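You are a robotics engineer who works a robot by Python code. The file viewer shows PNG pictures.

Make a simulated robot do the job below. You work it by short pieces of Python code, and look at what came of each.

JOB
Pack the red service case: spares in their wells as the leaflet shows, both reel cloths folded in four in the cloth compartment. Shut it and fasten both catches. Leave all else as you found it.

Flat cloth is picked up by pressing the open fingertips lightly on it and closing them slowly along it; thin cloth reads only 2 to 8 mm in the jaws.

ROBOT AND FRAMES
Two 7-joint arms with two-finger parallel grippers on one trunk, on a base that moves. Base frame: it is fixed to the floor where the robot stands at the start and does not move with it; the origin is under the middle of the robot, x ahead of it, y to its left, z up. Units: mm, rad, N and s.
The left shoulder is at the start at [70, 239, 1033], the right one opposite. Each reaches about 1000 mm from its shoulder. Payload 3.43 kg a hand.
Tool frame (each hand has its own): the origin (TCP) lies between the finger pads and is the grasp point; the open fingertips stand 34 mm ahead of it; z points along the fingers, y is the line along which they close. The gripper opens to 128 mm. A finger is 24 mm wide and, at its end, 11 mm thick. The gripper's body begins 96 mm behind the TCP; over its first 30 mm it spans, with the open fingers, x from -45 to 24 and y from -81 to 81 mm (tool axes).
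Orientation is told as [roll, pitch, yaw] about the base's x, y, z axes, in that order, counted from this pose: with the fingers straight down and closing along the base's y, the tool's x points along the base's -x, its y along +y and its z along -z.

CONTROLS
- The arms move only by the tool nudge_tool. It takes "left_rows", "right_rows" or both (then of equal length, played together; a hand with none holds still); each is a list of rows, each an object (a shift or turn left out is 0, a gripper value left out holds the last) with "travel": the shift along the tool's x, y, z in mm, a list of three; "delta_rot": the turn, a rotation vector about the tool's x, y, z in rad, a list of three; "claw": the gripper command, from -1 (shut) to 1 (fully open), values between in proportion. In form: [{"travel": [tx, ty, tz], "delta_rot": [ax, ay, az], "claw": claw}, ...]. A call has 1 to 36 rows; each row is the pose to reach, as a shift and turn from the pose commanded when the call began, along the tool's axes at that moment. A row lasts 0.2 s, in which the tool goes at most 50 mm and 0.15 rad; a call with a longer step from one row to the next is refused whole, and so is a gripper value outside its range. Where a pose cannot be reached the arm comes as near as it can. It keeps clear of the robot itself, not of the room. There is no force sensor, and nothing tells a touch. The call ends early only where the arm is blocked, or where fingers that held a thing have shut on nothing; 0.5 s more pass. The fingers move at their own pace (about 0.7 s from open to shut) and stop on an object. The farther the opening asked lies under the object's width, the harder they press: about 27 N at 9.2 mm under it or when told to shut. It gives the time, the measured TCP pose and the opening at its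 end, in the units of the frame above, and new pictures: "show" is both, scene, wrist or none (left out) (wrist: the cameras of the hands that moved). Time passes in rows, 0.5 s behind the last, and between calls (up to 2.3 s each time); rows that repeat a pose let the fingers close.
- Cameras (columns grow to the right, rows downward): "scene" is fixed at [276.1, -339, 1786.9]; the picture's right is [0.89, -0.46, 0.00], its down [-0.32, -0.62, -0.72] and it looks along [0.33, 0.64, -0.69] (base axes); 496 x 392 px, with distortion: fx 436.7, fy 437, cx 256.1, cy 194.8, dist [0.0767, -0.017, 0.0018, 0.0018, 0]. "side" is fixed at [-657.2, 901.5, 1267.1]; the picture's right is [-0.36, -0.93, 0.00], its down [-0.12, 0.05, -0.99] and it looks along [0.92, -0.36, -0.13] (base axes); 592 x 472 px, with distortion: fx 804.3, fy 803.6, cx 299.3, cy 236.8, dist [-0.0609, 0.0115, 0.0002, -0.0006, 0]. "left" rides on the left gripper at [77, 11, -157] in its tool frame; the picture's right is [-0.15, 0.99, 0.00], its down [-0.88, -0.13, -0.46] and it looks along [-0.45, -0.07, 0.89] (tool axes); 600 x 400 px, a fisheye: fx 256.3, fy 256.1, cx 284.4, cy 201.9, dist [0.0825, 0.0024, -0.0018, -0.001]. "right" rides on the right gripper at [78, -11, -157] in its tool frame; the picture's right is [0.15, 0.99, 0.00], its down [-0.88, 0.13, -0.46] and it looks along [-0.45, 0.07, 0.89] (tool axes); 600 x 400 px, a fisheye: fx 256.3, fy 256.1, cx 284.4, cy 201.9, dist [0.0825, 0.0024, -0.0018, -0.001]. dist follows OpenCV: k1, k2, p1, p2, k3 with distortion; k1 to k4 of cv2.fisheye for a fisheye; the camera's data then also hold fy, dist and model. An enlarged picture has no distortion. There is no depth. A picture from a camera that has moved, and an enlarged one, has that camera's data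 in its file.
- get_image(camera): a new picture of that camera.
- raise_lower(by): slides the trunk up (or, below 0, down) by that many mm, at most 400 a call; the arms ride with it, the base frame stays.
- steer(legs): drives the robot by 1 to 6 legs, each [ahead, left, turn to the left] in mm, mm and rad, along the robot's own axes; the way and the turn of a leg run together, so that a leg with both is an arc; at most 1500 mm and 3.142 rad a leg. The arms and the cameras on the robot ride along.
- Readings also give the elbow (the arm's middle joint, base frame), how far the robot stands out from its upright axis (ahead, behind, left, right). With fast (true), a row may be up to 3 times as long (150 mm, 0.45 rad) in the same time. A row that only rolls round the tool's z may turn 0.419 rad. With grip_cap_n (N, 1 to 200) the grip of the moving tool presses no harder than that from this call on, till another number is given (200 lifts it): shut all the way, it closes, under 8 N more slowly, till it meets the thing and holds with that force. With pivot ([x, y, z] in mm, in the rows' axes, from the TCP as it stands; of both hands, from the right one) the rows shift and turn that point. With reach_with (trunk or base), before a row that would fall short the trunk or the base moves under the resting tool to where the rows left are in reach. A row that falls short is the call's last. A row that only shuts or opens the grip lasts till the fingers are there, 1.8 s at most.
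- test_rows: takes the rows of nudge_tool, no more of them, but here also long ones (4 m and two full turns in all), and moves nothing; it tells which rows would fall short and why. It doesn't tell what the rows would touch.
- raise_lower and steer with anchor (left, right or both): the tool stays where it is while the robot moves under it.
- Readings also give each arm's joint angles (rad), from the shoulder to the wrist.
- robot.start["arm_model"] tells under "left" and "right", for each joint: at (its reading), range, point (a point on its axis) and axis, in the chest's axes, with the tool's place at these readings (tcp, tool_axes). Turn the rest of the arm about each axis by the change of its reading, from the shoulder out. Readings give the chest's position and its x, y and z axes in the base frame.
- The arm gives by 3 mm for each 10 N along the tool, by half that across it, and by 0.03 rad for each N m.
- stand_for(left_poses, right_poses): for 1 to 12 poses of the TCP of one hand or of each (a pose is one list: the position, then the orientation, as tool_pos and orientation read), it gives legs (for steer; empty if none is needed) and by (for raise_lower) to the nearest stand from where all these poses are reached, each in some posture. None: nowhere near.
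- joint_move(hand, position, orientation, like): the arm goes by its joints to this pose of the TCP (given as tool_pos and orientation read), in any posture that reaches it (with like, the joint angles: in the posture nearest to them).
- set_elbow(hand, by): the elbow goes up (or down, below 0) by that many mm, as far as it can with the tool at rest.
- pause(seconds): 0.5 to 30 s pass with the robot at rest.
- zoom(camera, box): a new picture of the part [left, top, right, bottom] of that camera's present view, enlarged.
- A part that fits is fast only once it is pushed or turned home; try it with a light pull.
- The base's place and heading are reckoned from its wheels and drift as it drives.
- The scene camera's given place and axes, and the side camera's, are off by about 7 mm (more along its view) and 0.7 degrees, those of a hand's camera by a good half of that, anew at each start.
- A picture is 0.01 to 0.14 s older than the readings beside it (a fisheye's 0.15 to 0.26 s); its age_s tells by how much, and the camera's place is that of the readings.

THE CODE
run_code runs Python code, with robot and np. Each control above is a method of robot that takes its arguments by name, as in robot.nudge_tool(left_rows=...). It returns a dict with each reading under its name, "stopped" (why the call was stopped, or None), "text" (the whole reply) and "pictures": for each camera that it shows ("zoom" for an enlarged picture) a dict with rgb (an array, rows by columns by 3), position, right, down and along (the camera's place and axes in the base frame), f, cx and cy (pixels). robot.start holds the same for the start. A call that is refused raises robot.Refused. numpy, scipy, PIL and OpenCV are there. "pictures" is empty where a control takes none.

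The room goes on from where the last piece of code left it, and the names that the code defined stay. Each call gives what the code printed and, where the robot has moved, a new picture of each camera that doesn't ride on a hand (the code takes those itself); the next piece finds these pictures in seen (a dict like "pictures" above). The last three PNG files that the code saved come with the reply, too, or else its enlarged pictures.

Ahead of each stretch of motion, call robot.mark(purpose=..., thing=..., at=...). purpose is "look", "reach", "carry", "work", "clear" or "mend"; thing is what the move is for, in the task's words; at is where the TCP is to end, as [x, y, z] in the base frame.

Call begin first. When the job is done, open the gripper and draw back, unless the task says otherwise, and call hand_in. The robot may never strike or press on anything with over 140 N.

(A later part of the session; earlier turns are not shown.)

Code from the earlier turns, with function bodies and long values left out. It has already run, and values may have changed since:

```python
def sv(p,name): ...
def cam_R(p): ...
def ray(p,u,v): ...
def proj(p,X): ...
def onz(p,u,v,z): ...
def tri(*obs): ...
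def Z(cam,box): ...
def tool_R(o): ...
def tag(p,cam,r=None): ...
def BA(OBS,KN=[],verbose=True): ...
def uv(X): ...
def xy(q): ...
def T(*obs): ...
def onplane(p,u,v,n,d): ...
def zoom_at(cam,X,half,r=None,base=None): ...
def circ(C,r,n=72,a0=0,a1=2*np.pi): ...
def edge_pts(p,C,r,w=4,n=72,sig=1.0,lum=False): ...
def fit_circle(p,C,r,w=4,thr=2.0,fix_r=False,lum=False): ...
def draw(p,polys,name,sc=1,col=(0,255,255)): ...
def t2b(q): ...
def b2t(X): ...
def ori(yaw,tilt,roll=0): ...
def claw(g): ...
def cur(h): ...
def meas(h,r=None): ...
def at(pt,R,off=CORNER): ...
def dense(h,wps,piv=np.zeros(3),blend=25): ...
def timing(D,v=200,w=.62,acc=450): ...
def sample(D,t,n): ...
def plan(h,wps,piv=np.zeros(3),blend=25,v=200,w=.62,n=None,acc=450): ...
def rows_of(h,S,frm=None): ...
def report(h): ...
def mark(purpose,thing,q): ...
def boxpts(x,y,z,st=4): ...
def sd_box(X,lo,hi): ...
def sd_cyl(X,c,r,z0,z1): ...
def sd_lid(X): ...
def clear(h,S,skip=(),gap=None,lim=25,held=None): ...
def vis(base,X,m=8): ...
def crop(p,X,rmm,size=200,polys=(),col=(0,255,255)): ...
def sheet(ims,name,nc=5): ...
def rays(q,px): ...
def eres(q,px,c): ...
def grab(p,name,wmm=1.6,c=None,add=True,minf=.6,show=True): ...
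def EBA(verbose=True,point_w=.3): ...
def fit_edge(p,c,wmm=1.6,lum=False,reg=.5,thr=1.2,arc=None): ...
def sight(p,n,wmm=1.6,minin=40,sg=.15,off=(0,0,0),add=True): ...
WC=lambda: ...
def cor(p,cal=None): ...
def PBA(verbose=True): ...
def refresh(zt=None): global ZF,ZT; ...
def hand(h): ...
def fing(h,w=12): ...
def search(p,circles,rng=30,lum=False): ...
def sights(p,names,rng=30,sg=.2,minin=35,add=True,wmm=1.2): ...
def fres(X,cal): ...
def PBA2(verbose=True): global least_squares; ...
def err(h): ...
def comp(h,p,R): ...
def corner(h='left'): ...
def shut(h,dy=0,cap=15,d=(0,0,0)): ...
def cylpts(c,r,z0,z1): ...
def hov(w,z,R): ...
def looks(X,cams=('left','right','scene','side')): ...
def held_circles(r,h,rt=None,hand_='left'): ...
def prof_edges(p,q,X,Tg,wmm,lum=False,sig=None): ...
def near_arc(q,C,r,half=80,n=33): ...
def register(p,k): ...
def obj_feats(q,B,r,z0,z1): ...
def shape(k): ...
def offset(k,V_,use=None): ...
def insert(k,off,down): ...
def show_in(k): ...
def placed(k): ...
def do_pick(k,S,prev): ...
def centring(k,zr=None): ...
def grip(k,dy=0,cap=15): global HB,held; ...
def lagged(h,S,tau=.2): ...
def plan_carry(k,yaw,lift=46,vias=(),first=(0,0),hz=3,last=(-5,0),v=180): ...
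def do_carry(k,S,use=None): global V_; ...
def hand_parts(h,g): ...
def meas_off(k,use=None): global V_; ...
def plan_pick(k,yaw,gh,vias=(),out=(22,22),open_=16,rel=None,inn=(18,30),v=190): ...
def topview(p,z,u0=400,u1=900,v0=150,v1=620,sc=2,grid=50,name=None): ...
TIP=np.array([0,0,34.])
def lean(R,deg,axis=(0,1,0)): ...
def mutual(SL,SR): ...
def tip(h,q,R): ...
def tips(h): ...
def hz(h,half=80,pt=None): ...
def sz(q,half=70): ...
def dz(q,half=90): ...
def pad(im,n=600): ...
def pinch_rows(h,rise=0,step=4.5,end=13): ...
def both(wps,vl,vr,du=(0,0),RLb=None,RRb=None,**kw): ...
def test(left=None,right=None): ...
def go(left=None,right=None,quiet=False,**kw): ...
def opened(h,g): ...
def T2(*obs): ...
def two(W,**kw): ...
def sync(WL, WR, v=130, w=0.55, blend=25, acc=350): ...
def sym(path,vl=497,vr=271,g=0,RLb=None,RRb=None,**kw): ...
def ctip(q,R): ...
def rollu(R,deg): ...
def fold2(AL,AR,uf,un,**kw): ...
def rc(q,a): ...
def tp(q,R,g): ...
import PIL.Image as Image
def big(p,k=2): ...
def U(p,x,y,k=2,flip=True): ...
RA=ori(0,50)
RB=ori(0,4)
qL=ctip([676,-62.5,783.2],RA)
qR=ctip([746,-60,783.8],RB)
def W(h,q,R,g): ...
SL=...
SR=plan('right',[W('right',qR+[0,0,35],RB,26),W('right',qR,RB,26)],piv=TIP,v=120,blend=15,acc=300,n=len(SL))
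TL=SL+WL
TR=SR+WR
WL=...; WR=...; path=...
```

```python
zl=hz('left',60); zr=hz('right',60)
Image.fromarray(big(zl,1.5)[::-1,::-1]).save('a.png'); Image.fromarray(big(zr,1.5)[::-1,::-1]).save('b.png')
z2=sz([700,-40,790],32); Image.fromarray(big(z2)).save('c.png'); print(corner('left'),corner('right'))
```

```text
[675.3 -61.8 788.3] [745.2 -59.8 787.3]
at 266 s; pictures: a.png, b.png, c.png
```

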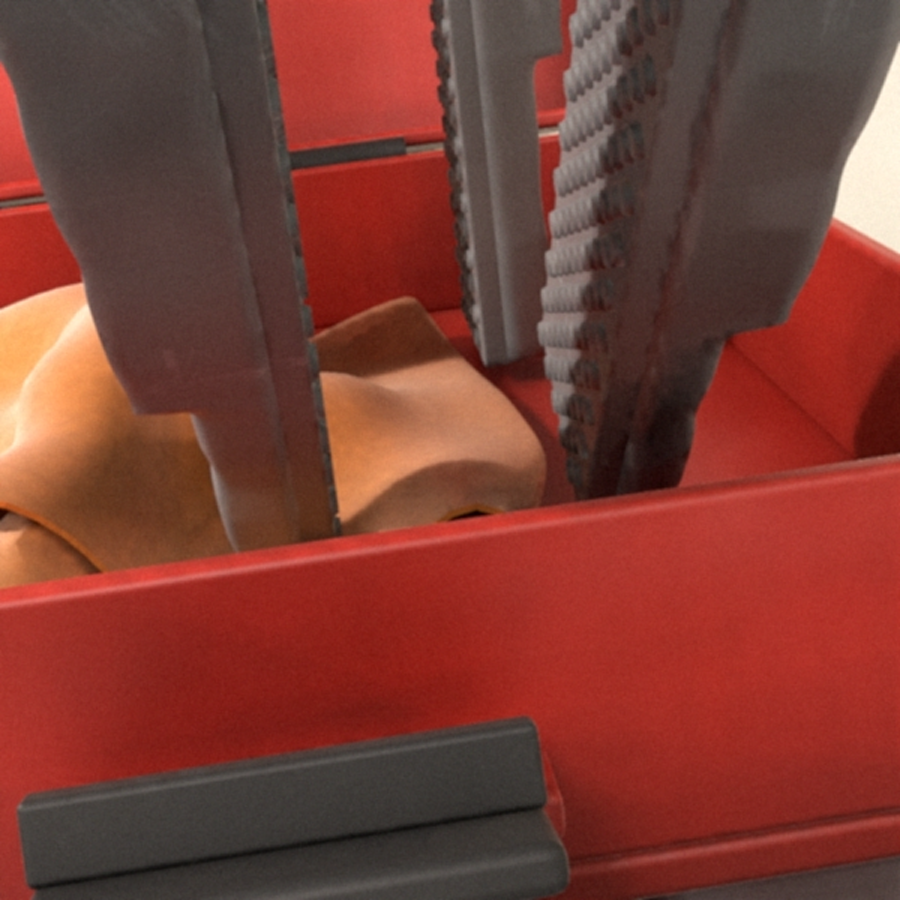

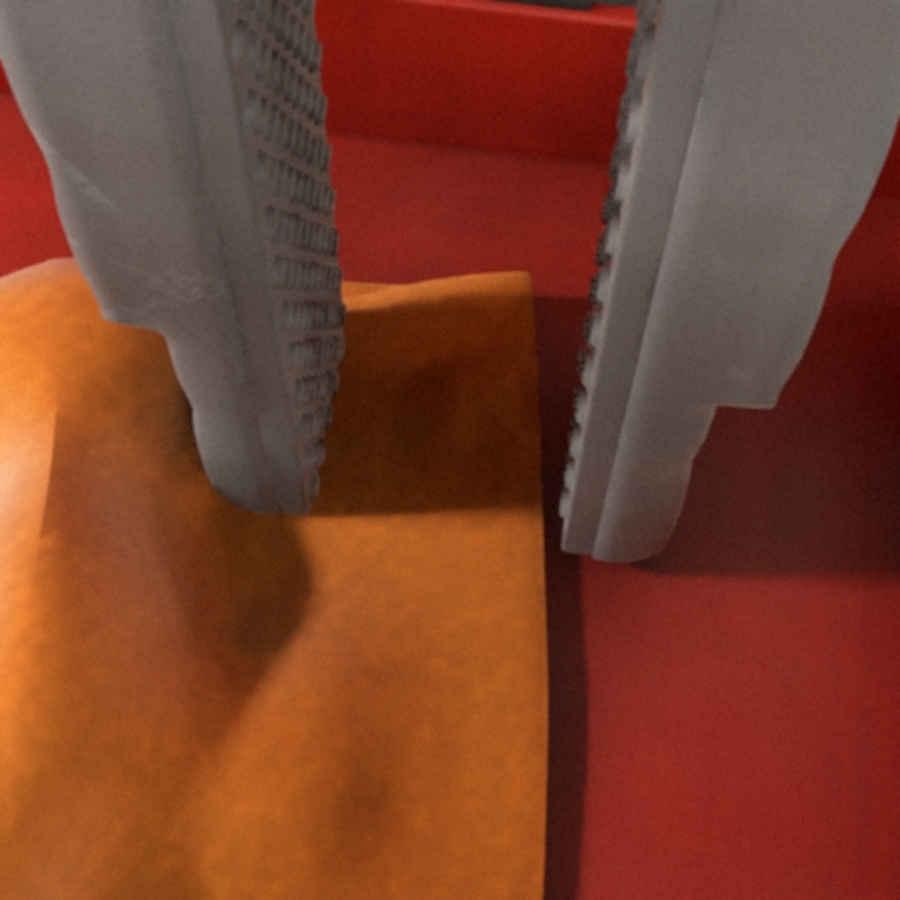

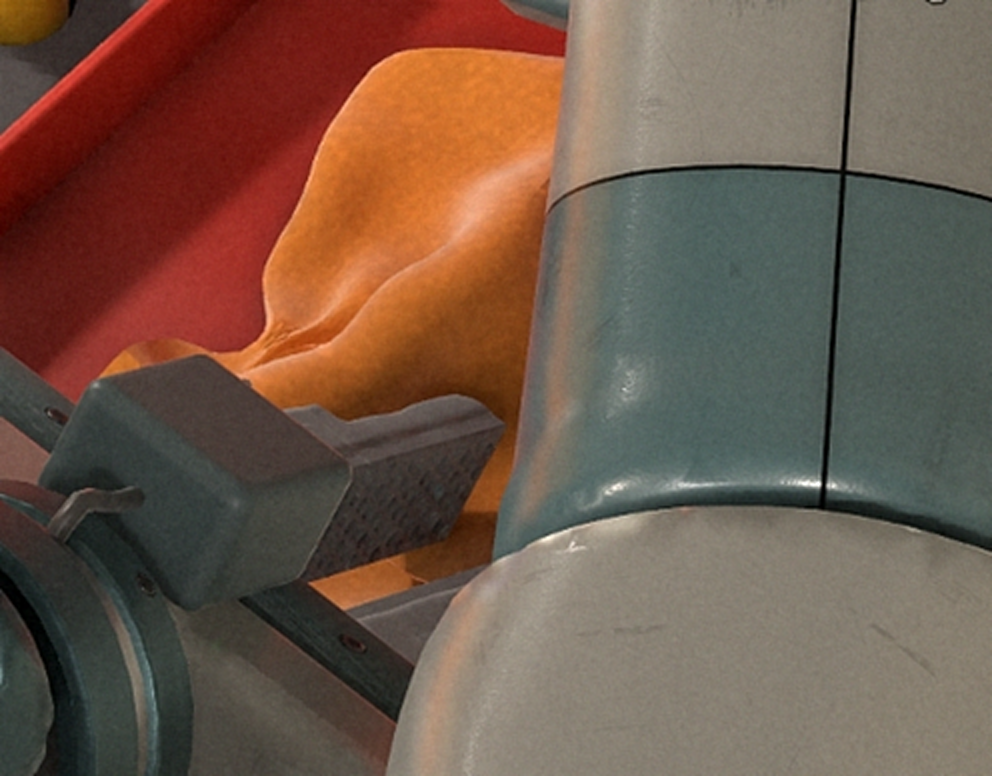

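```python
def onesided(h,dirv,gs,rise=0,gend=4):
    p,R,g=cur(h); d=np.array(dirv,float)
    return [(p+d*(g-max(x,gend))/2+[0,0,rise],R,float(x)) for x in gs]
SL=onesided('left',[0,1,0],[19,14,0],1.5); SR=onesided('right',[0,1,0],[20,14,0],1)
mark('mend','orange reel cloth',qR+[0,11,0])
r=go(SL,SR)
```

```text
left tcp [656.  -53.7 818. ] err [-2.4 -1.2  4. ] rot err mrad [ 1.3 -7.3 -4.2] gap 1.8 elbow [ 446.7  274.5 1055. ] q [1.663, -0.297, -1.845, 1.325, 0.838, -1.415, 1.791]
right tcp [754.9 -49.7 826.1] err [-0.3 -0.3  8.5] rot err mrad [-2.  -8.2 -3.8] gap 2.9 elbow [ 439.6 -214.6 1051. ] q [1.634, 0.473, -1.59, 1.093, 1.567, -1.539, 0.618]
at 268 s; pictures: scene, side
```

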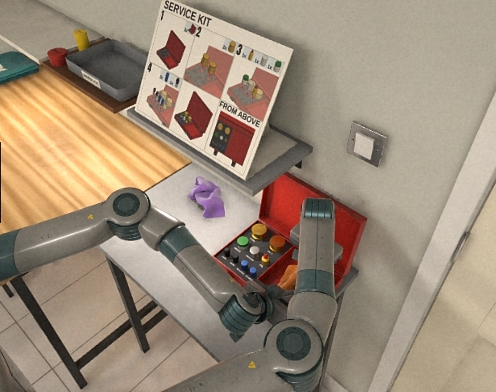

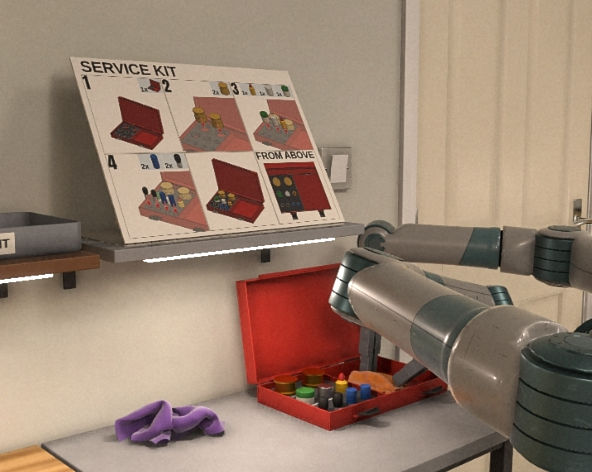

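```python
zl=hz('left',60); zr=hz('right',60)
sheet([big(zl,1.2)[::-1,::-1],big(zr,1.2)[::-1,::-1]],'a.png',2)
z2=sz([700,-40,790],32); Image.fromarray(big(z2)).save('c.png'); print(corner('left'),corner('right'))
```

```text
[675.2 -53.8 787.9] [746.6 -49.7 791.3]
at 268 s; pictures: a.png, c.png
```

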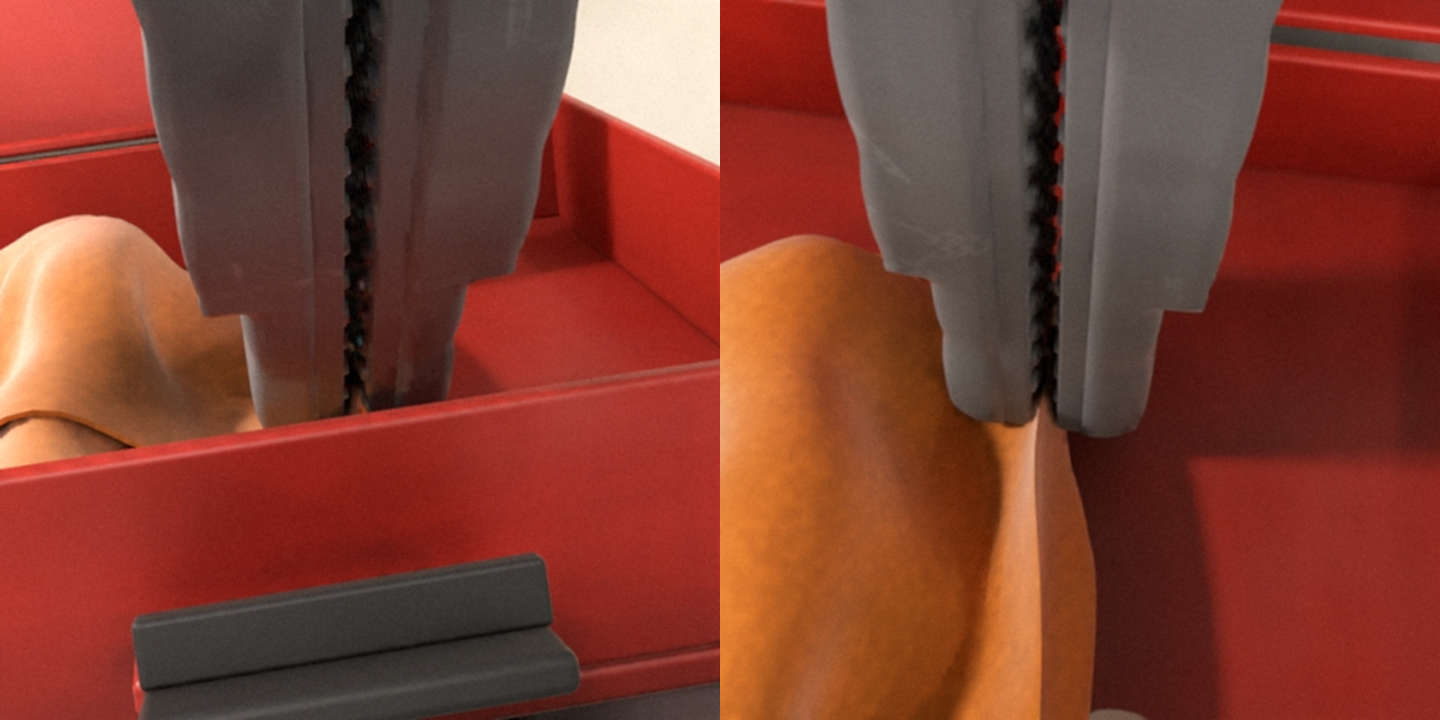

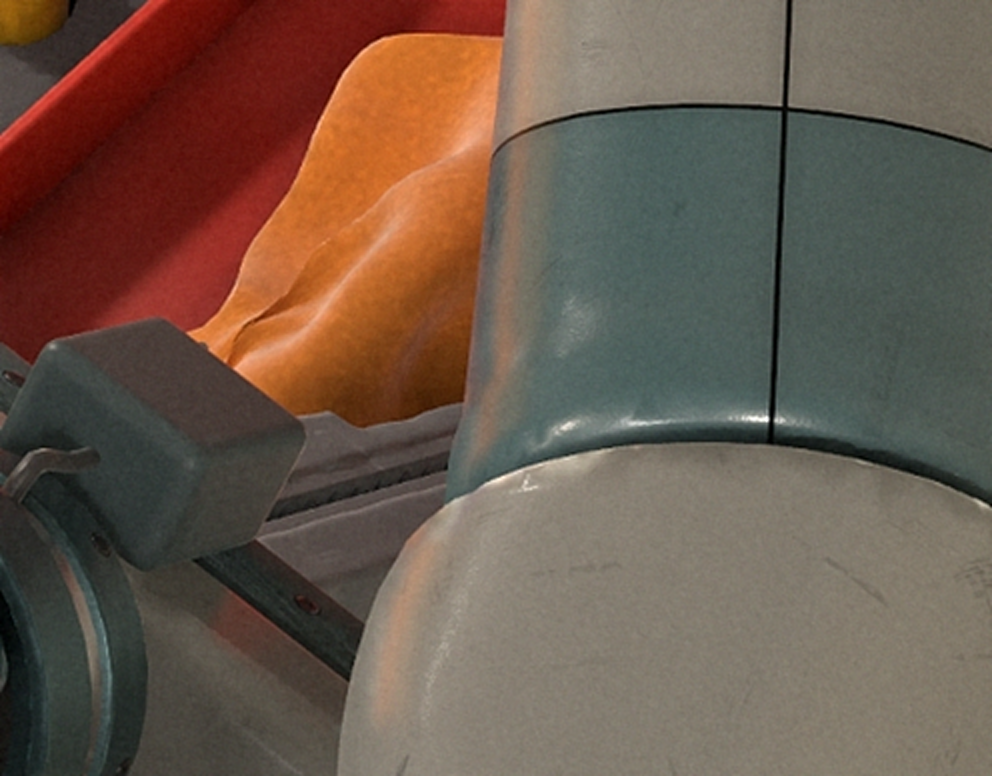

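```python
uL,uR=682.5,757.5
def two(path,v=90,g=0,**kw):
    return sync([([uL,y,z+6],rollu(RA,rl),g) for y,z,rr,rl in path],[([uR,y,z],rollu(RB,rr),g) for y,z,rr,rl in path],v=v,**kw)
SL,SR=two([(-48,810,3,0),(-30,850,12,4)],v=80,blend=15); test(SL,SR)
mark('mend','orange reel cloth',[757,-35,884])
r=go(SL,SR)
```

```text
span [74, 74, 75, 75, 75, 75]
6 rows; near: [(21.8, 'finger', 'wF', 0)]
6 rows; near: [(27.6, 'body', 'lid', 0), (27.8, 'finger', 'wB', 1)]
hands apart (53.4, 'body', 'cam', 5)
every row is in reach
left tcp [656.1 -32.1 877.7] err [-1.7 -0.6  0.9] rot err mrad [-1.2  3.9 -4.6] gap 1.8 elbow [ 446.6  290.7 1100. ] q [1.768, -0.255, -1.791, 1.381, 0.939, -1.484, 1.702]
right tcp [754.2 -37.6 883.1] err [-1.5 -0.1  1.8] rot err mrad [-1.  -1.7 -1.2] gap 2.2 elbow [ 431.6 -229.7 1063. ] q [1.656, 0.51, -1.466, 1.061, 1.702, -1.56, 0.567]
at 270 s; pictures: scene, side
```

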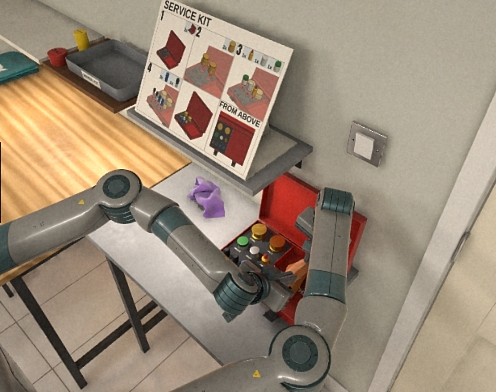

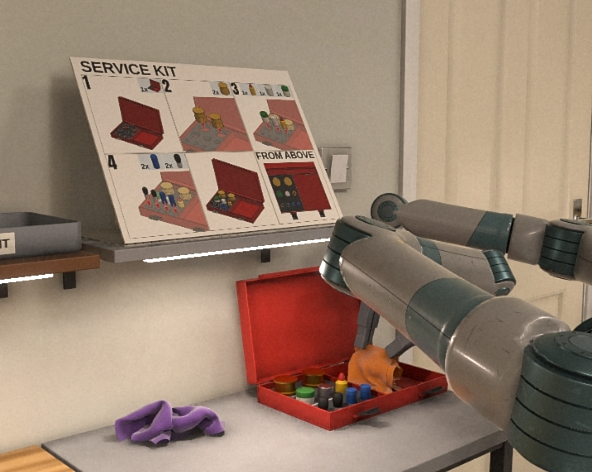

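```python
zl=hz('left',90,[680,-25,830]); zr=hz('right',90,[720,-25,820])
sheet([big(zl,1.2)[::-1,::-1],big(zr,1.2)[::-1,::-1]],'a.png',2)
z2=sz([700,-20,810],36); Image.fromarray(big(z2,1.5)).save('b.png'); z3=dz([710,-20,820],50); Image.fromarray(big(z3,1.5)).save('c.png')
```

```text
at 270 s; pictures: a.png, b.png, c.png
```

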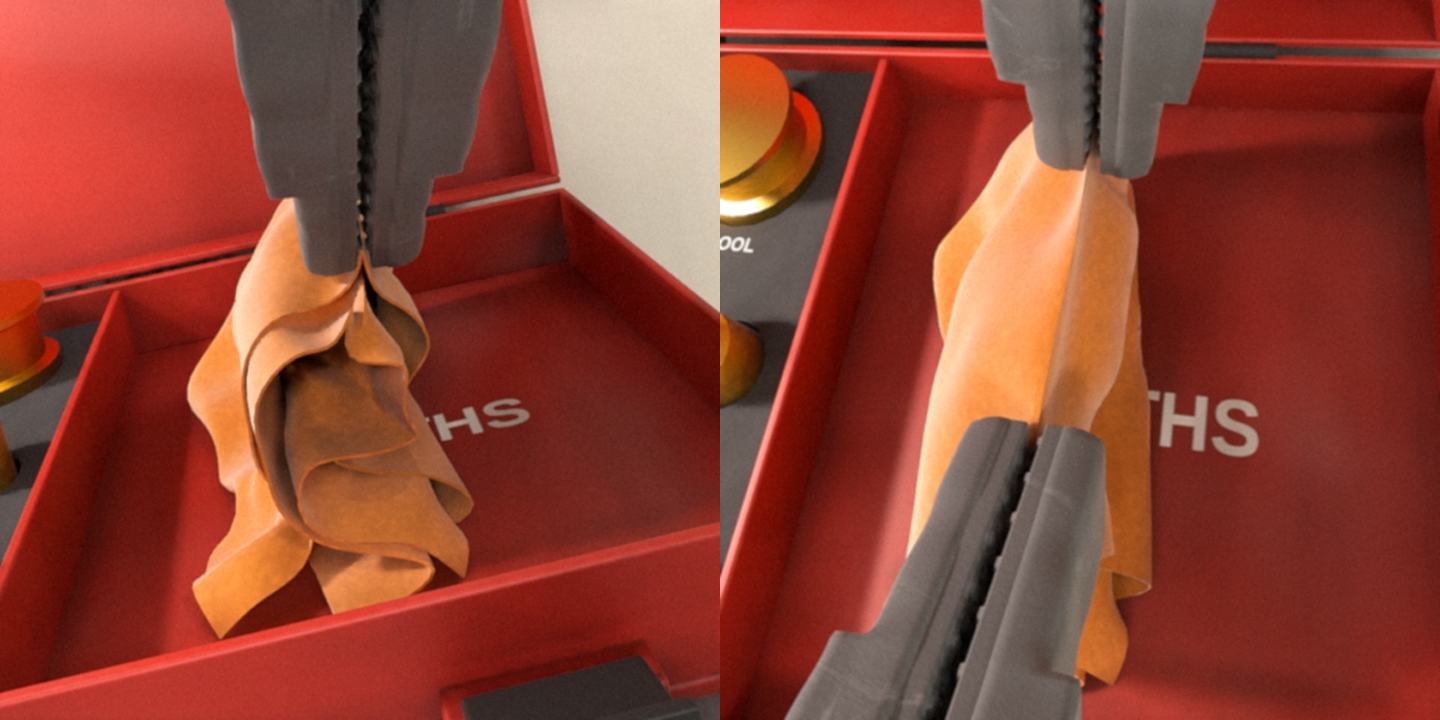

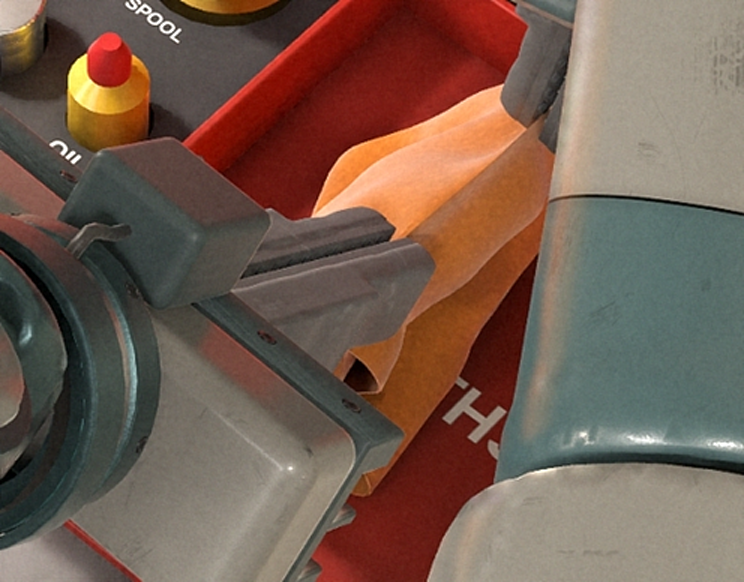

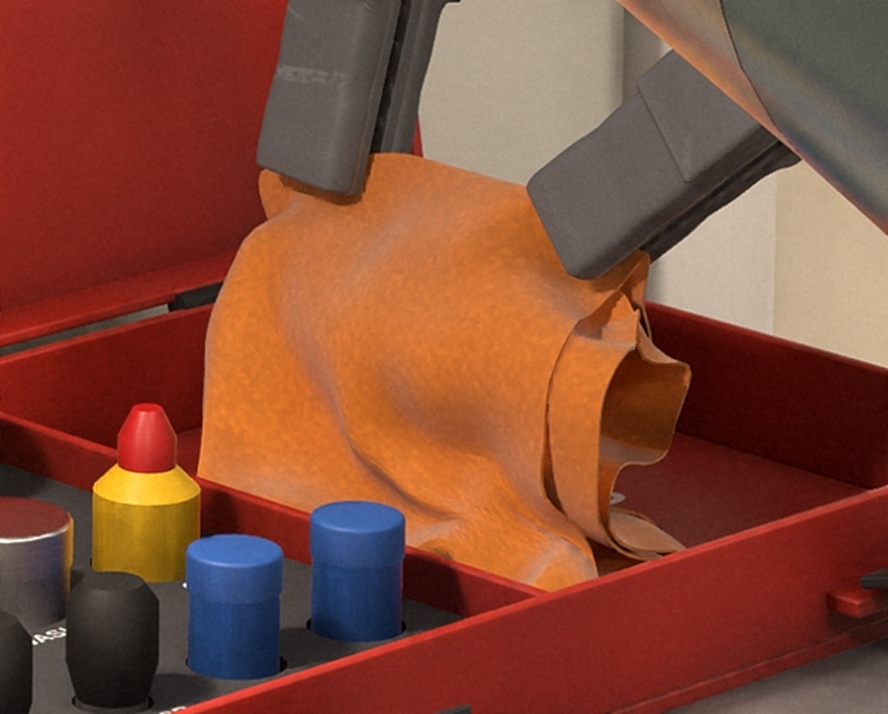

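```python
SL,SR=two([(-15,895,20,6),(22,936,28,8)],v=70,blend=20); test(SL,SR)
mark('mend','orange reel cloth',[755,6,966])
r=go(SL,SR)
```

```text
span [75, 75, 75, 75, 75, 75, 75, 75, 75]
9 rows; near: []
9 rows; near: []
hands apart (45.0, 'body', 'cam', 8)
every row is in reach
left tcp [656.6  18.7 962.9] err [-1.3 -0.3  0.3] rot err mrad [-2.4  2.6 -4.6] gap 1.8 elbow [ 444.8  335.4 1157. ] q [1.901, -0.147, -1.712, 1.484, 1.044, -1.567, 1.59]
right tcp [755.    5.4 965.2] err [-0.8 -0.2  1.2] rot err mrad [-2.6  2.7  1. ] gap 2.2 elbow [ 432.3 -222.5 1081. ] q [1.693, 0.49, -1.342, 0.977, 1.888, -1.564, 0.553]
at 272 s; pictures: scene, side
```

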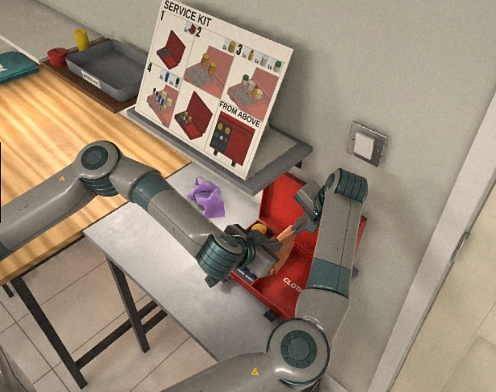

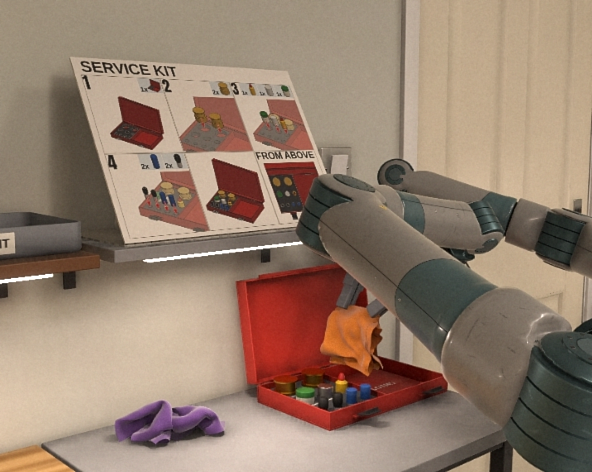

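```python
zl=hz('left',120,[680,20,860]); zr=hz('right',90,[720,20,860])
sheet([big(zl,1.2)[::-1,::-1],big(zr,1.2)[::-1,::-1]],'a.png',2)
z2=sz([700,20,860],45); Image.fromarray(big(z2,1.5)).save('b.png'); z3=dz([710,20,865],60); Image.fromarray(big(z3,1.5)).save('c.png')
```

```text
at 273 s; pictures: a.png, b.png, c.png
```

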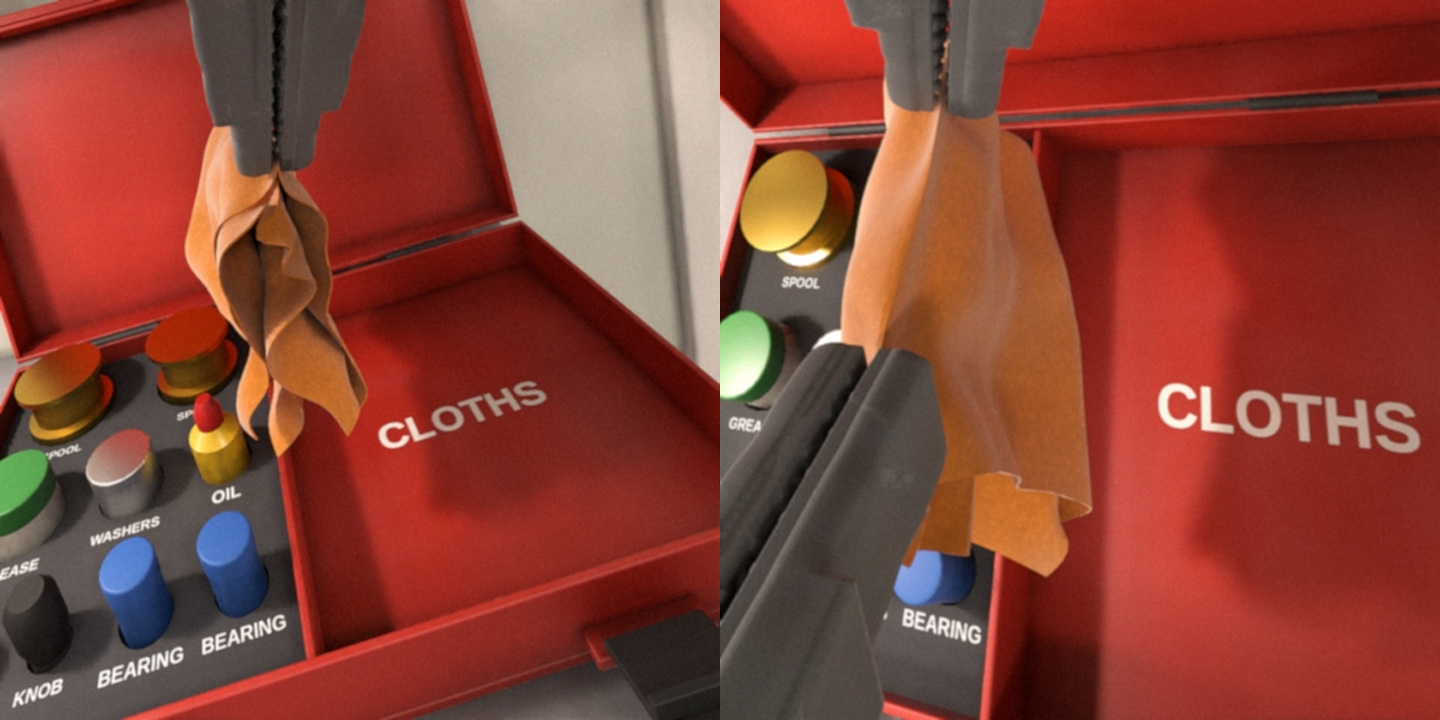

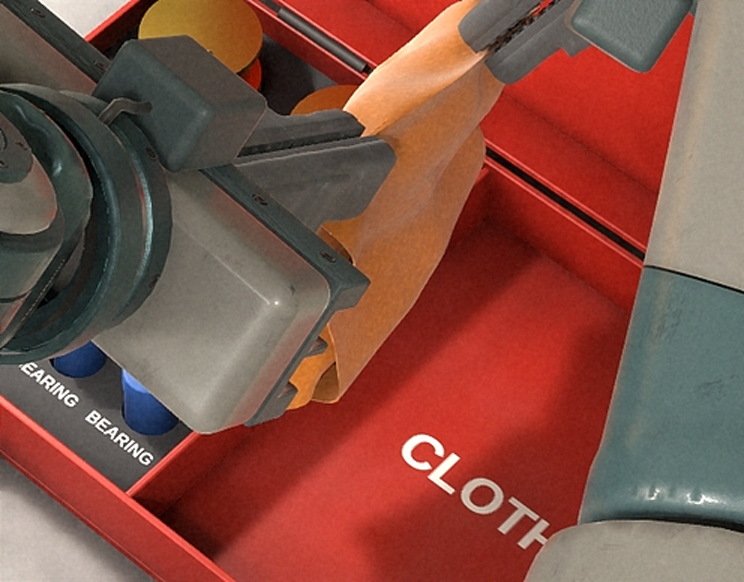

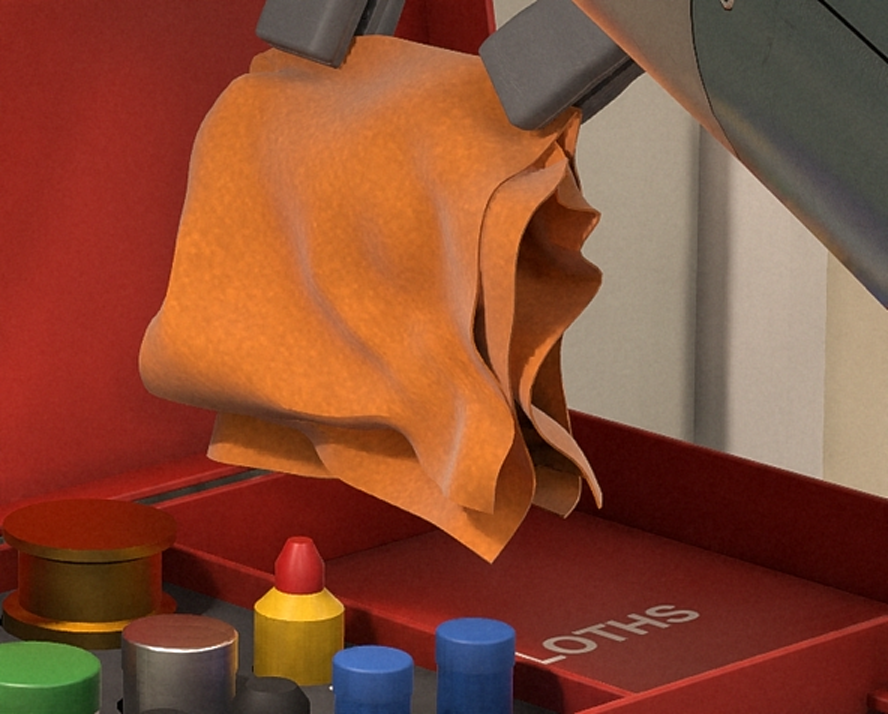

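```python
def UU(p,x,y,k,flip=False): return U(p,x,y,k,flip)
A=lambda x,y:UU(zl,x,y,1.2,True); B=lambda x,y:UU(zr,x-720,y,1.2,True); C=lambda x,y:UU(z3,x,y,1.5)
print('L1',T2(A(257,439),C(493,514)))
print('L2',T2(A(279,456),C(491,562)))
print('L3',T2(A(348,435),C(601,508),B(1047,575)))
print('L4',T2(A(367,398),C(579,497),B(1090,512)))
print('far bottom',[np.round(b2t(onz(cor(z3),*C(207,457)[1:],z)),0).tolist() for z in (825,830,835,840,845)])
print(tips('left'),tips('right'))
```

```text
L1 (array([660.7,  54.9, 844.2]), [0.2, 0.2])
L2 (array([665.6,  50. , 830. ]), [0.1, 0.1])
L3 (array([654.1,  23.5, 840.9]), [0.8, 0.2, 0.6])
L4 (array([670.4,  13.2, 838.1]), [0.6, 0.3, 0.6])
far bottom [[788.0, 28.0, 825.0], [776.0, 40.0, 830.0], [763.0, 52.0, 835.0], [751.0, 64.0, 840.0], [739.0, 76.0, 845.0]]
(array([682.6,  21.5, 941.2]), array([683.9,  22. , 941. ])) (array([757.2,  21.3, 935.2]), array([758.1,  21.6, 934.1]))
at 273 s; pictures: none, as the robot has not moved
```

```python
path=[(-70,938,10,-12),(-152,925,-6,-28),(-152,892,-10,-30),(-100,887,-12,-28),(-45,868,-10,-25),(-5,835,-3,-22),(15,799,3,-20)]
SL,SR=two(path,v=[130,120,90,80,80,70,60],blend=22); test(SL,SR); print(len(SL))
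for S,h in((SL,'left'),(SR,'right')): clear(h,S[-6:],skip=['table'],lim=40)
```

```text
span [75, 75, 75, 75, 75, 75, 75, 75, 75, 75, 75, 75, 75, 75, 75, 75, 75, 75, 75, 75, 75, 75, 75, 75]
24 rows; near: [(13.6, 'finger', 'wD', 23), (17.9, 'finger', 'foam', 23), (20.2, 'finger', 'wF', 23), (21.2, 'finger', 'bearA', 23)]
24 rows; near: [(12.1, 'wrist', 'shelf', 19), (26.4, 'finger', 'foam', 23), (26.4, 'finger', 'wD', 23), (27.6, 'finger', 'wB', 22), (27.9, 'body', 'lid', 23)]
hands apart (42.7, 'body', 'cam', 23)
every row is in reach
24
6 rows; near: [(13.6, 'finger', 'wD', 5), (17.9, 'finger', 'foam', 5), (20.2, 'finger', 'wF', 5), (21.2, 'finger', 'bearA', 5), (39.1, 'finger', 'oil', 5)]
6 rows; near: [(12.1, 'wrist', 'shelf', 1), (26.4, 'finger', 'foam', 5), (26.4, 'finger', 'wD', 5), (27.6, 'finger', 'wB', 4), (27.9, 'body', 'lid', 5), (30.9, 'finger', 'lid', 3), (37.4, 'finger', 'spoolA', 5)]
at 273 s; pictures: scene, side
```

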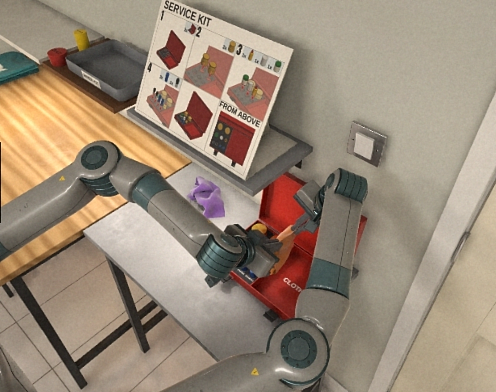

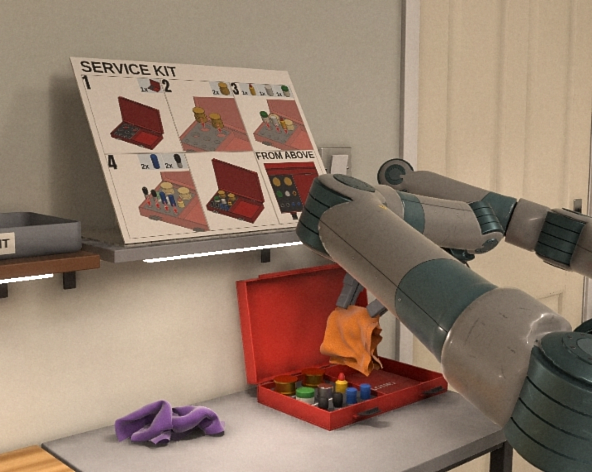

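```python
path=[(-70,938,10,-12),(-152,925,-4,-28),(-152,892,-8,-30),(-100,887,-8,-28),(-45,868,-4,-24),(-5,835,3,-19),(14,799,6,-15)]
SL,SR=two(path,v=[130,120,90,80,80,70,60],blend=22); test(SL,SR)
mark('mend','orange reel cloth',[755,10,833])
r=go(SL,SR)
```

```text
span [75, 75, 75, 75, 75, 75, 75, 75, 75, 75, 75, 75, 75, 75, 75, 75, 75, 75, 75, 75, 75, 75, 75]
23 rows; near: [(16.1, 'finger', 'wD', 22), (20.2, 'finger', 'foam', 22), (22.0, 'finger', 'wF', 22), (24.9, 'finger', 'bearA', 22)]
23 rows; near: [(26.9, 'body', 'lid', 22), (27.4, 'finger', 'foam', 22), (27.4, 'finger', 'wD', 22), (27.6, 'finger', 'wB', 21)]
hands apart (42.1, 'body', 'cam', 6)
every row is in reach
left tcp [656.   19.7 825.7] err [-1.8  0.1  0.6] rot err mrad [ 0.9 -0.8 -2.2] gap 1.8 elbow [ 474.9  390.2 1049. ] q [1.641, -0.017, -1.789, 1.672, 0.688, -1.351, 2.023]
right tcp [754.4  10.  833.7] err [-1.4 -0.1  2.9] rot err mrad [1.  3.4 0.7] gap 2.2 elbow [ 448.  -193.2 1045. ] q [1.614, 0.417, -1.52, 1.08, 1.613, -1.529, 0.661]
at 278 s; pictures: scene, side
```

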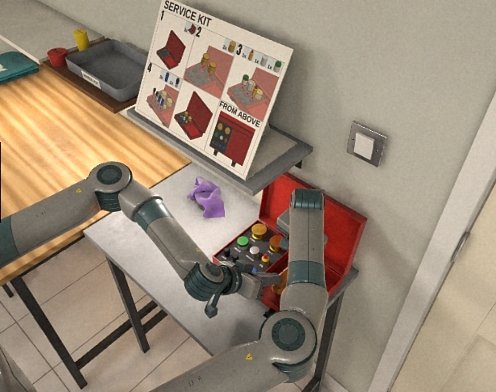

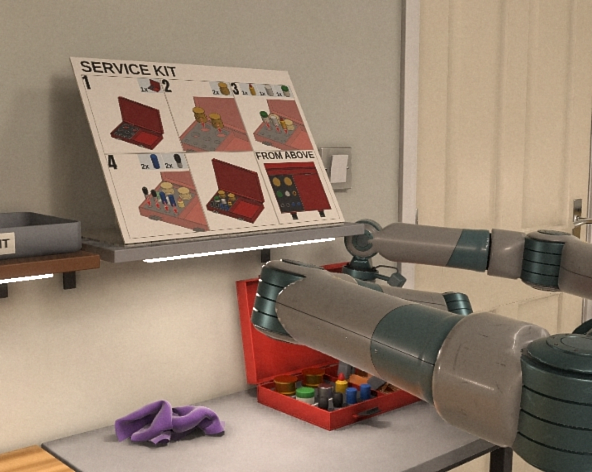

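```python
zl=hz('left',100,[690,-40,800]); zr=hz('right',125,[715,-40,790])
Image.fromarray(big(zl,1.3)[::-1,::-1]).save('a.png'); Image.fromarray(big(zr,1.6)[::-1,::-1]).save('b.png')
z2=sz([700,-40,790],40); Image.fromarray(big(z2,1.5)).save('c.png')
```

```text
at 278 s; pictures: a.png, b.png, c.png
```

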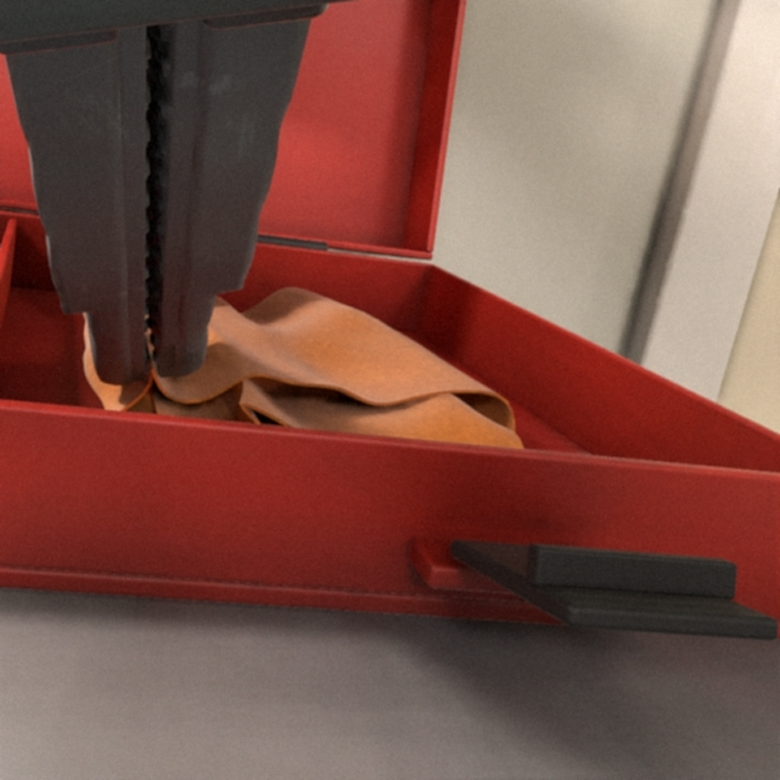

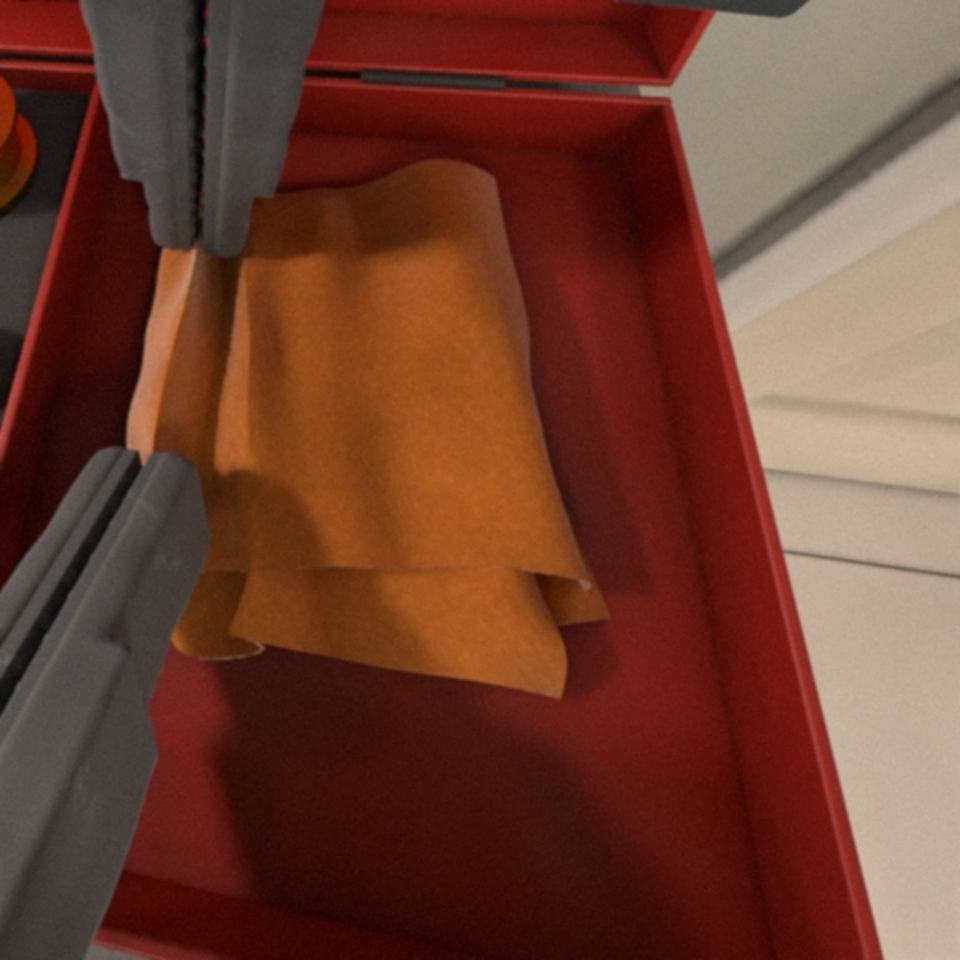

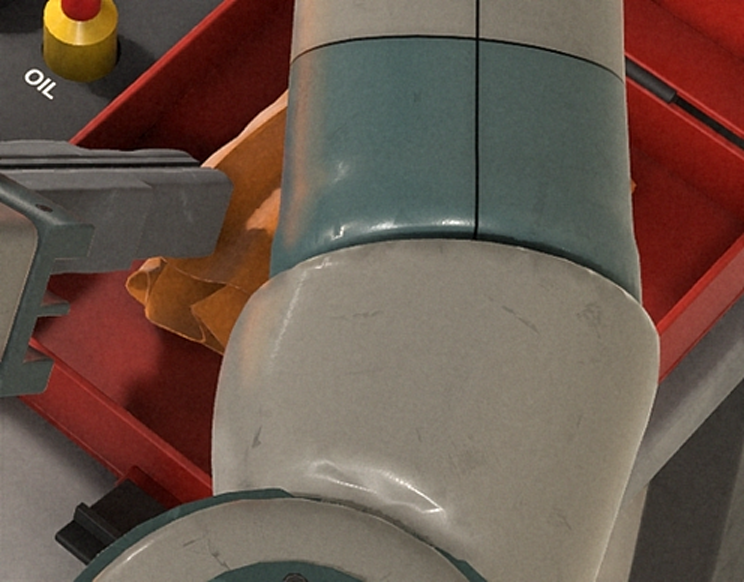

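```python
topview(zr,790,620,800,-120,60,5,10,'a.png')
z=hz('right',40,[670,-50,790]); Image.fromarray(big(z,1.5)[::-1,::-1]).save('b.png')
```

```text
at 278 s; pictures: a.png, b.png
```

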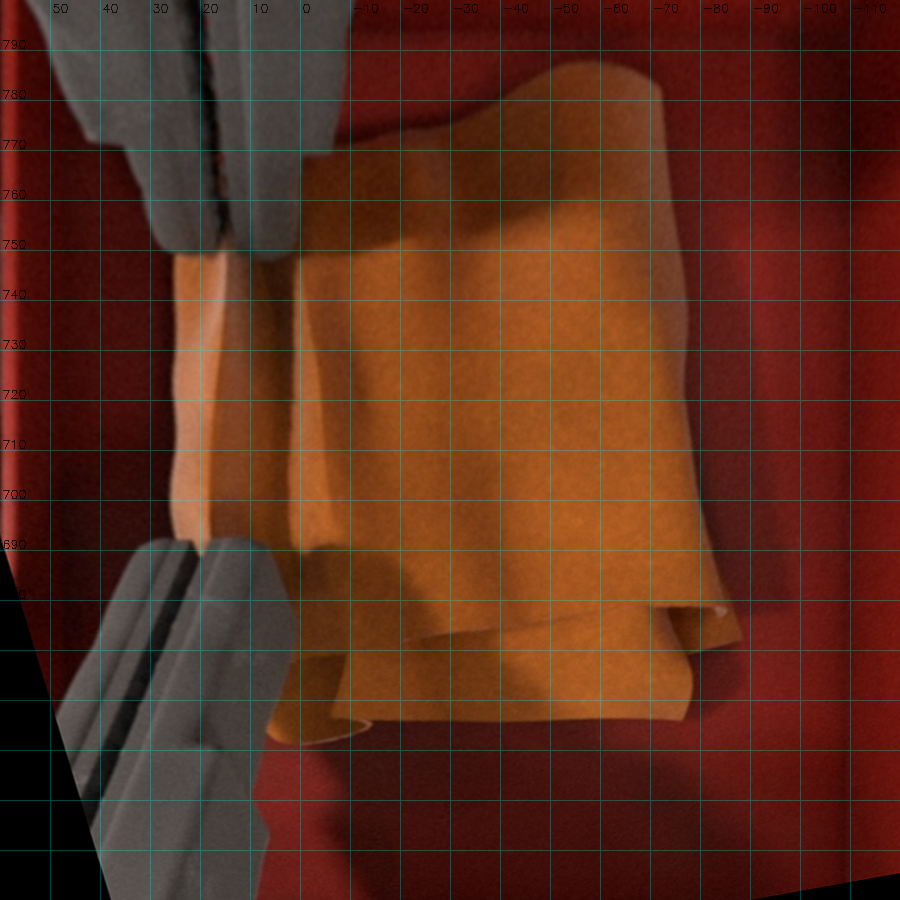

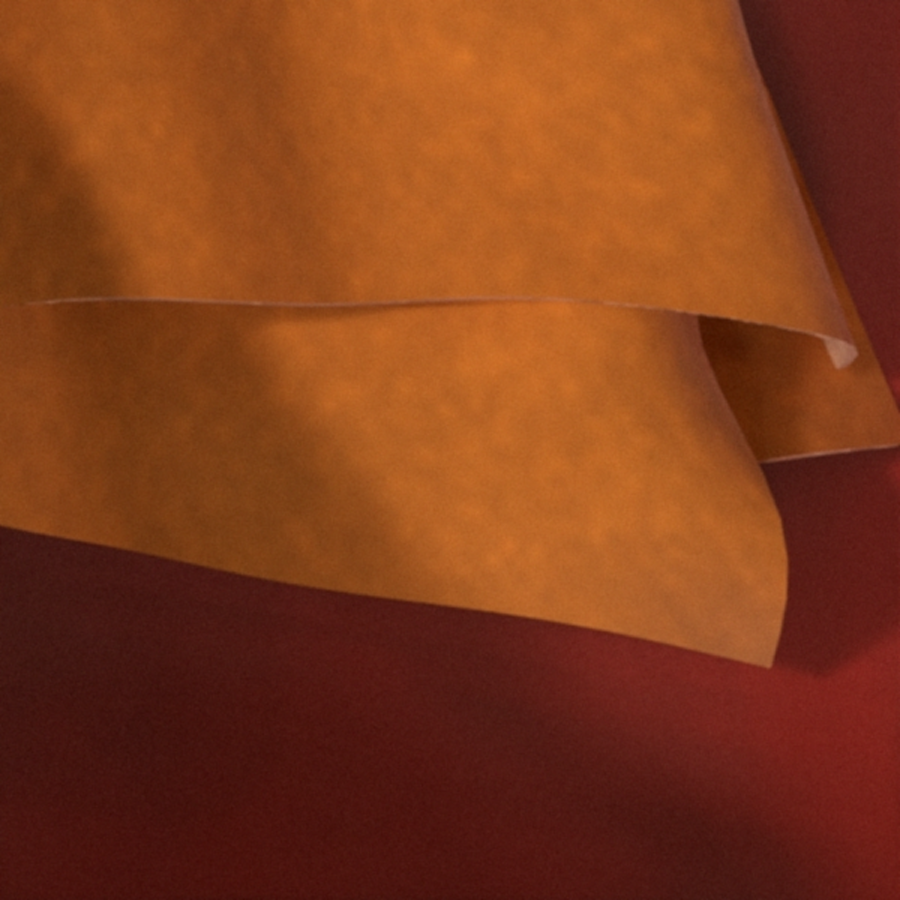

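```python
P1=sz([780,390,795],36); P2=dz([780,390,795],66)
Image.fromarray(big(P1,2.2)).save('a.png'); Image.fromarray(big(P2,2)).save('b.png')
topview(P1,785,680,880,270,520,4,20,'c.png'); print(P1['rgb'].shape,P2['rgb'].shape)
```

```text
(388, 496, 3) (476, 592, 3)
at 278 s; pictures: a.png, b.png, c.png
```

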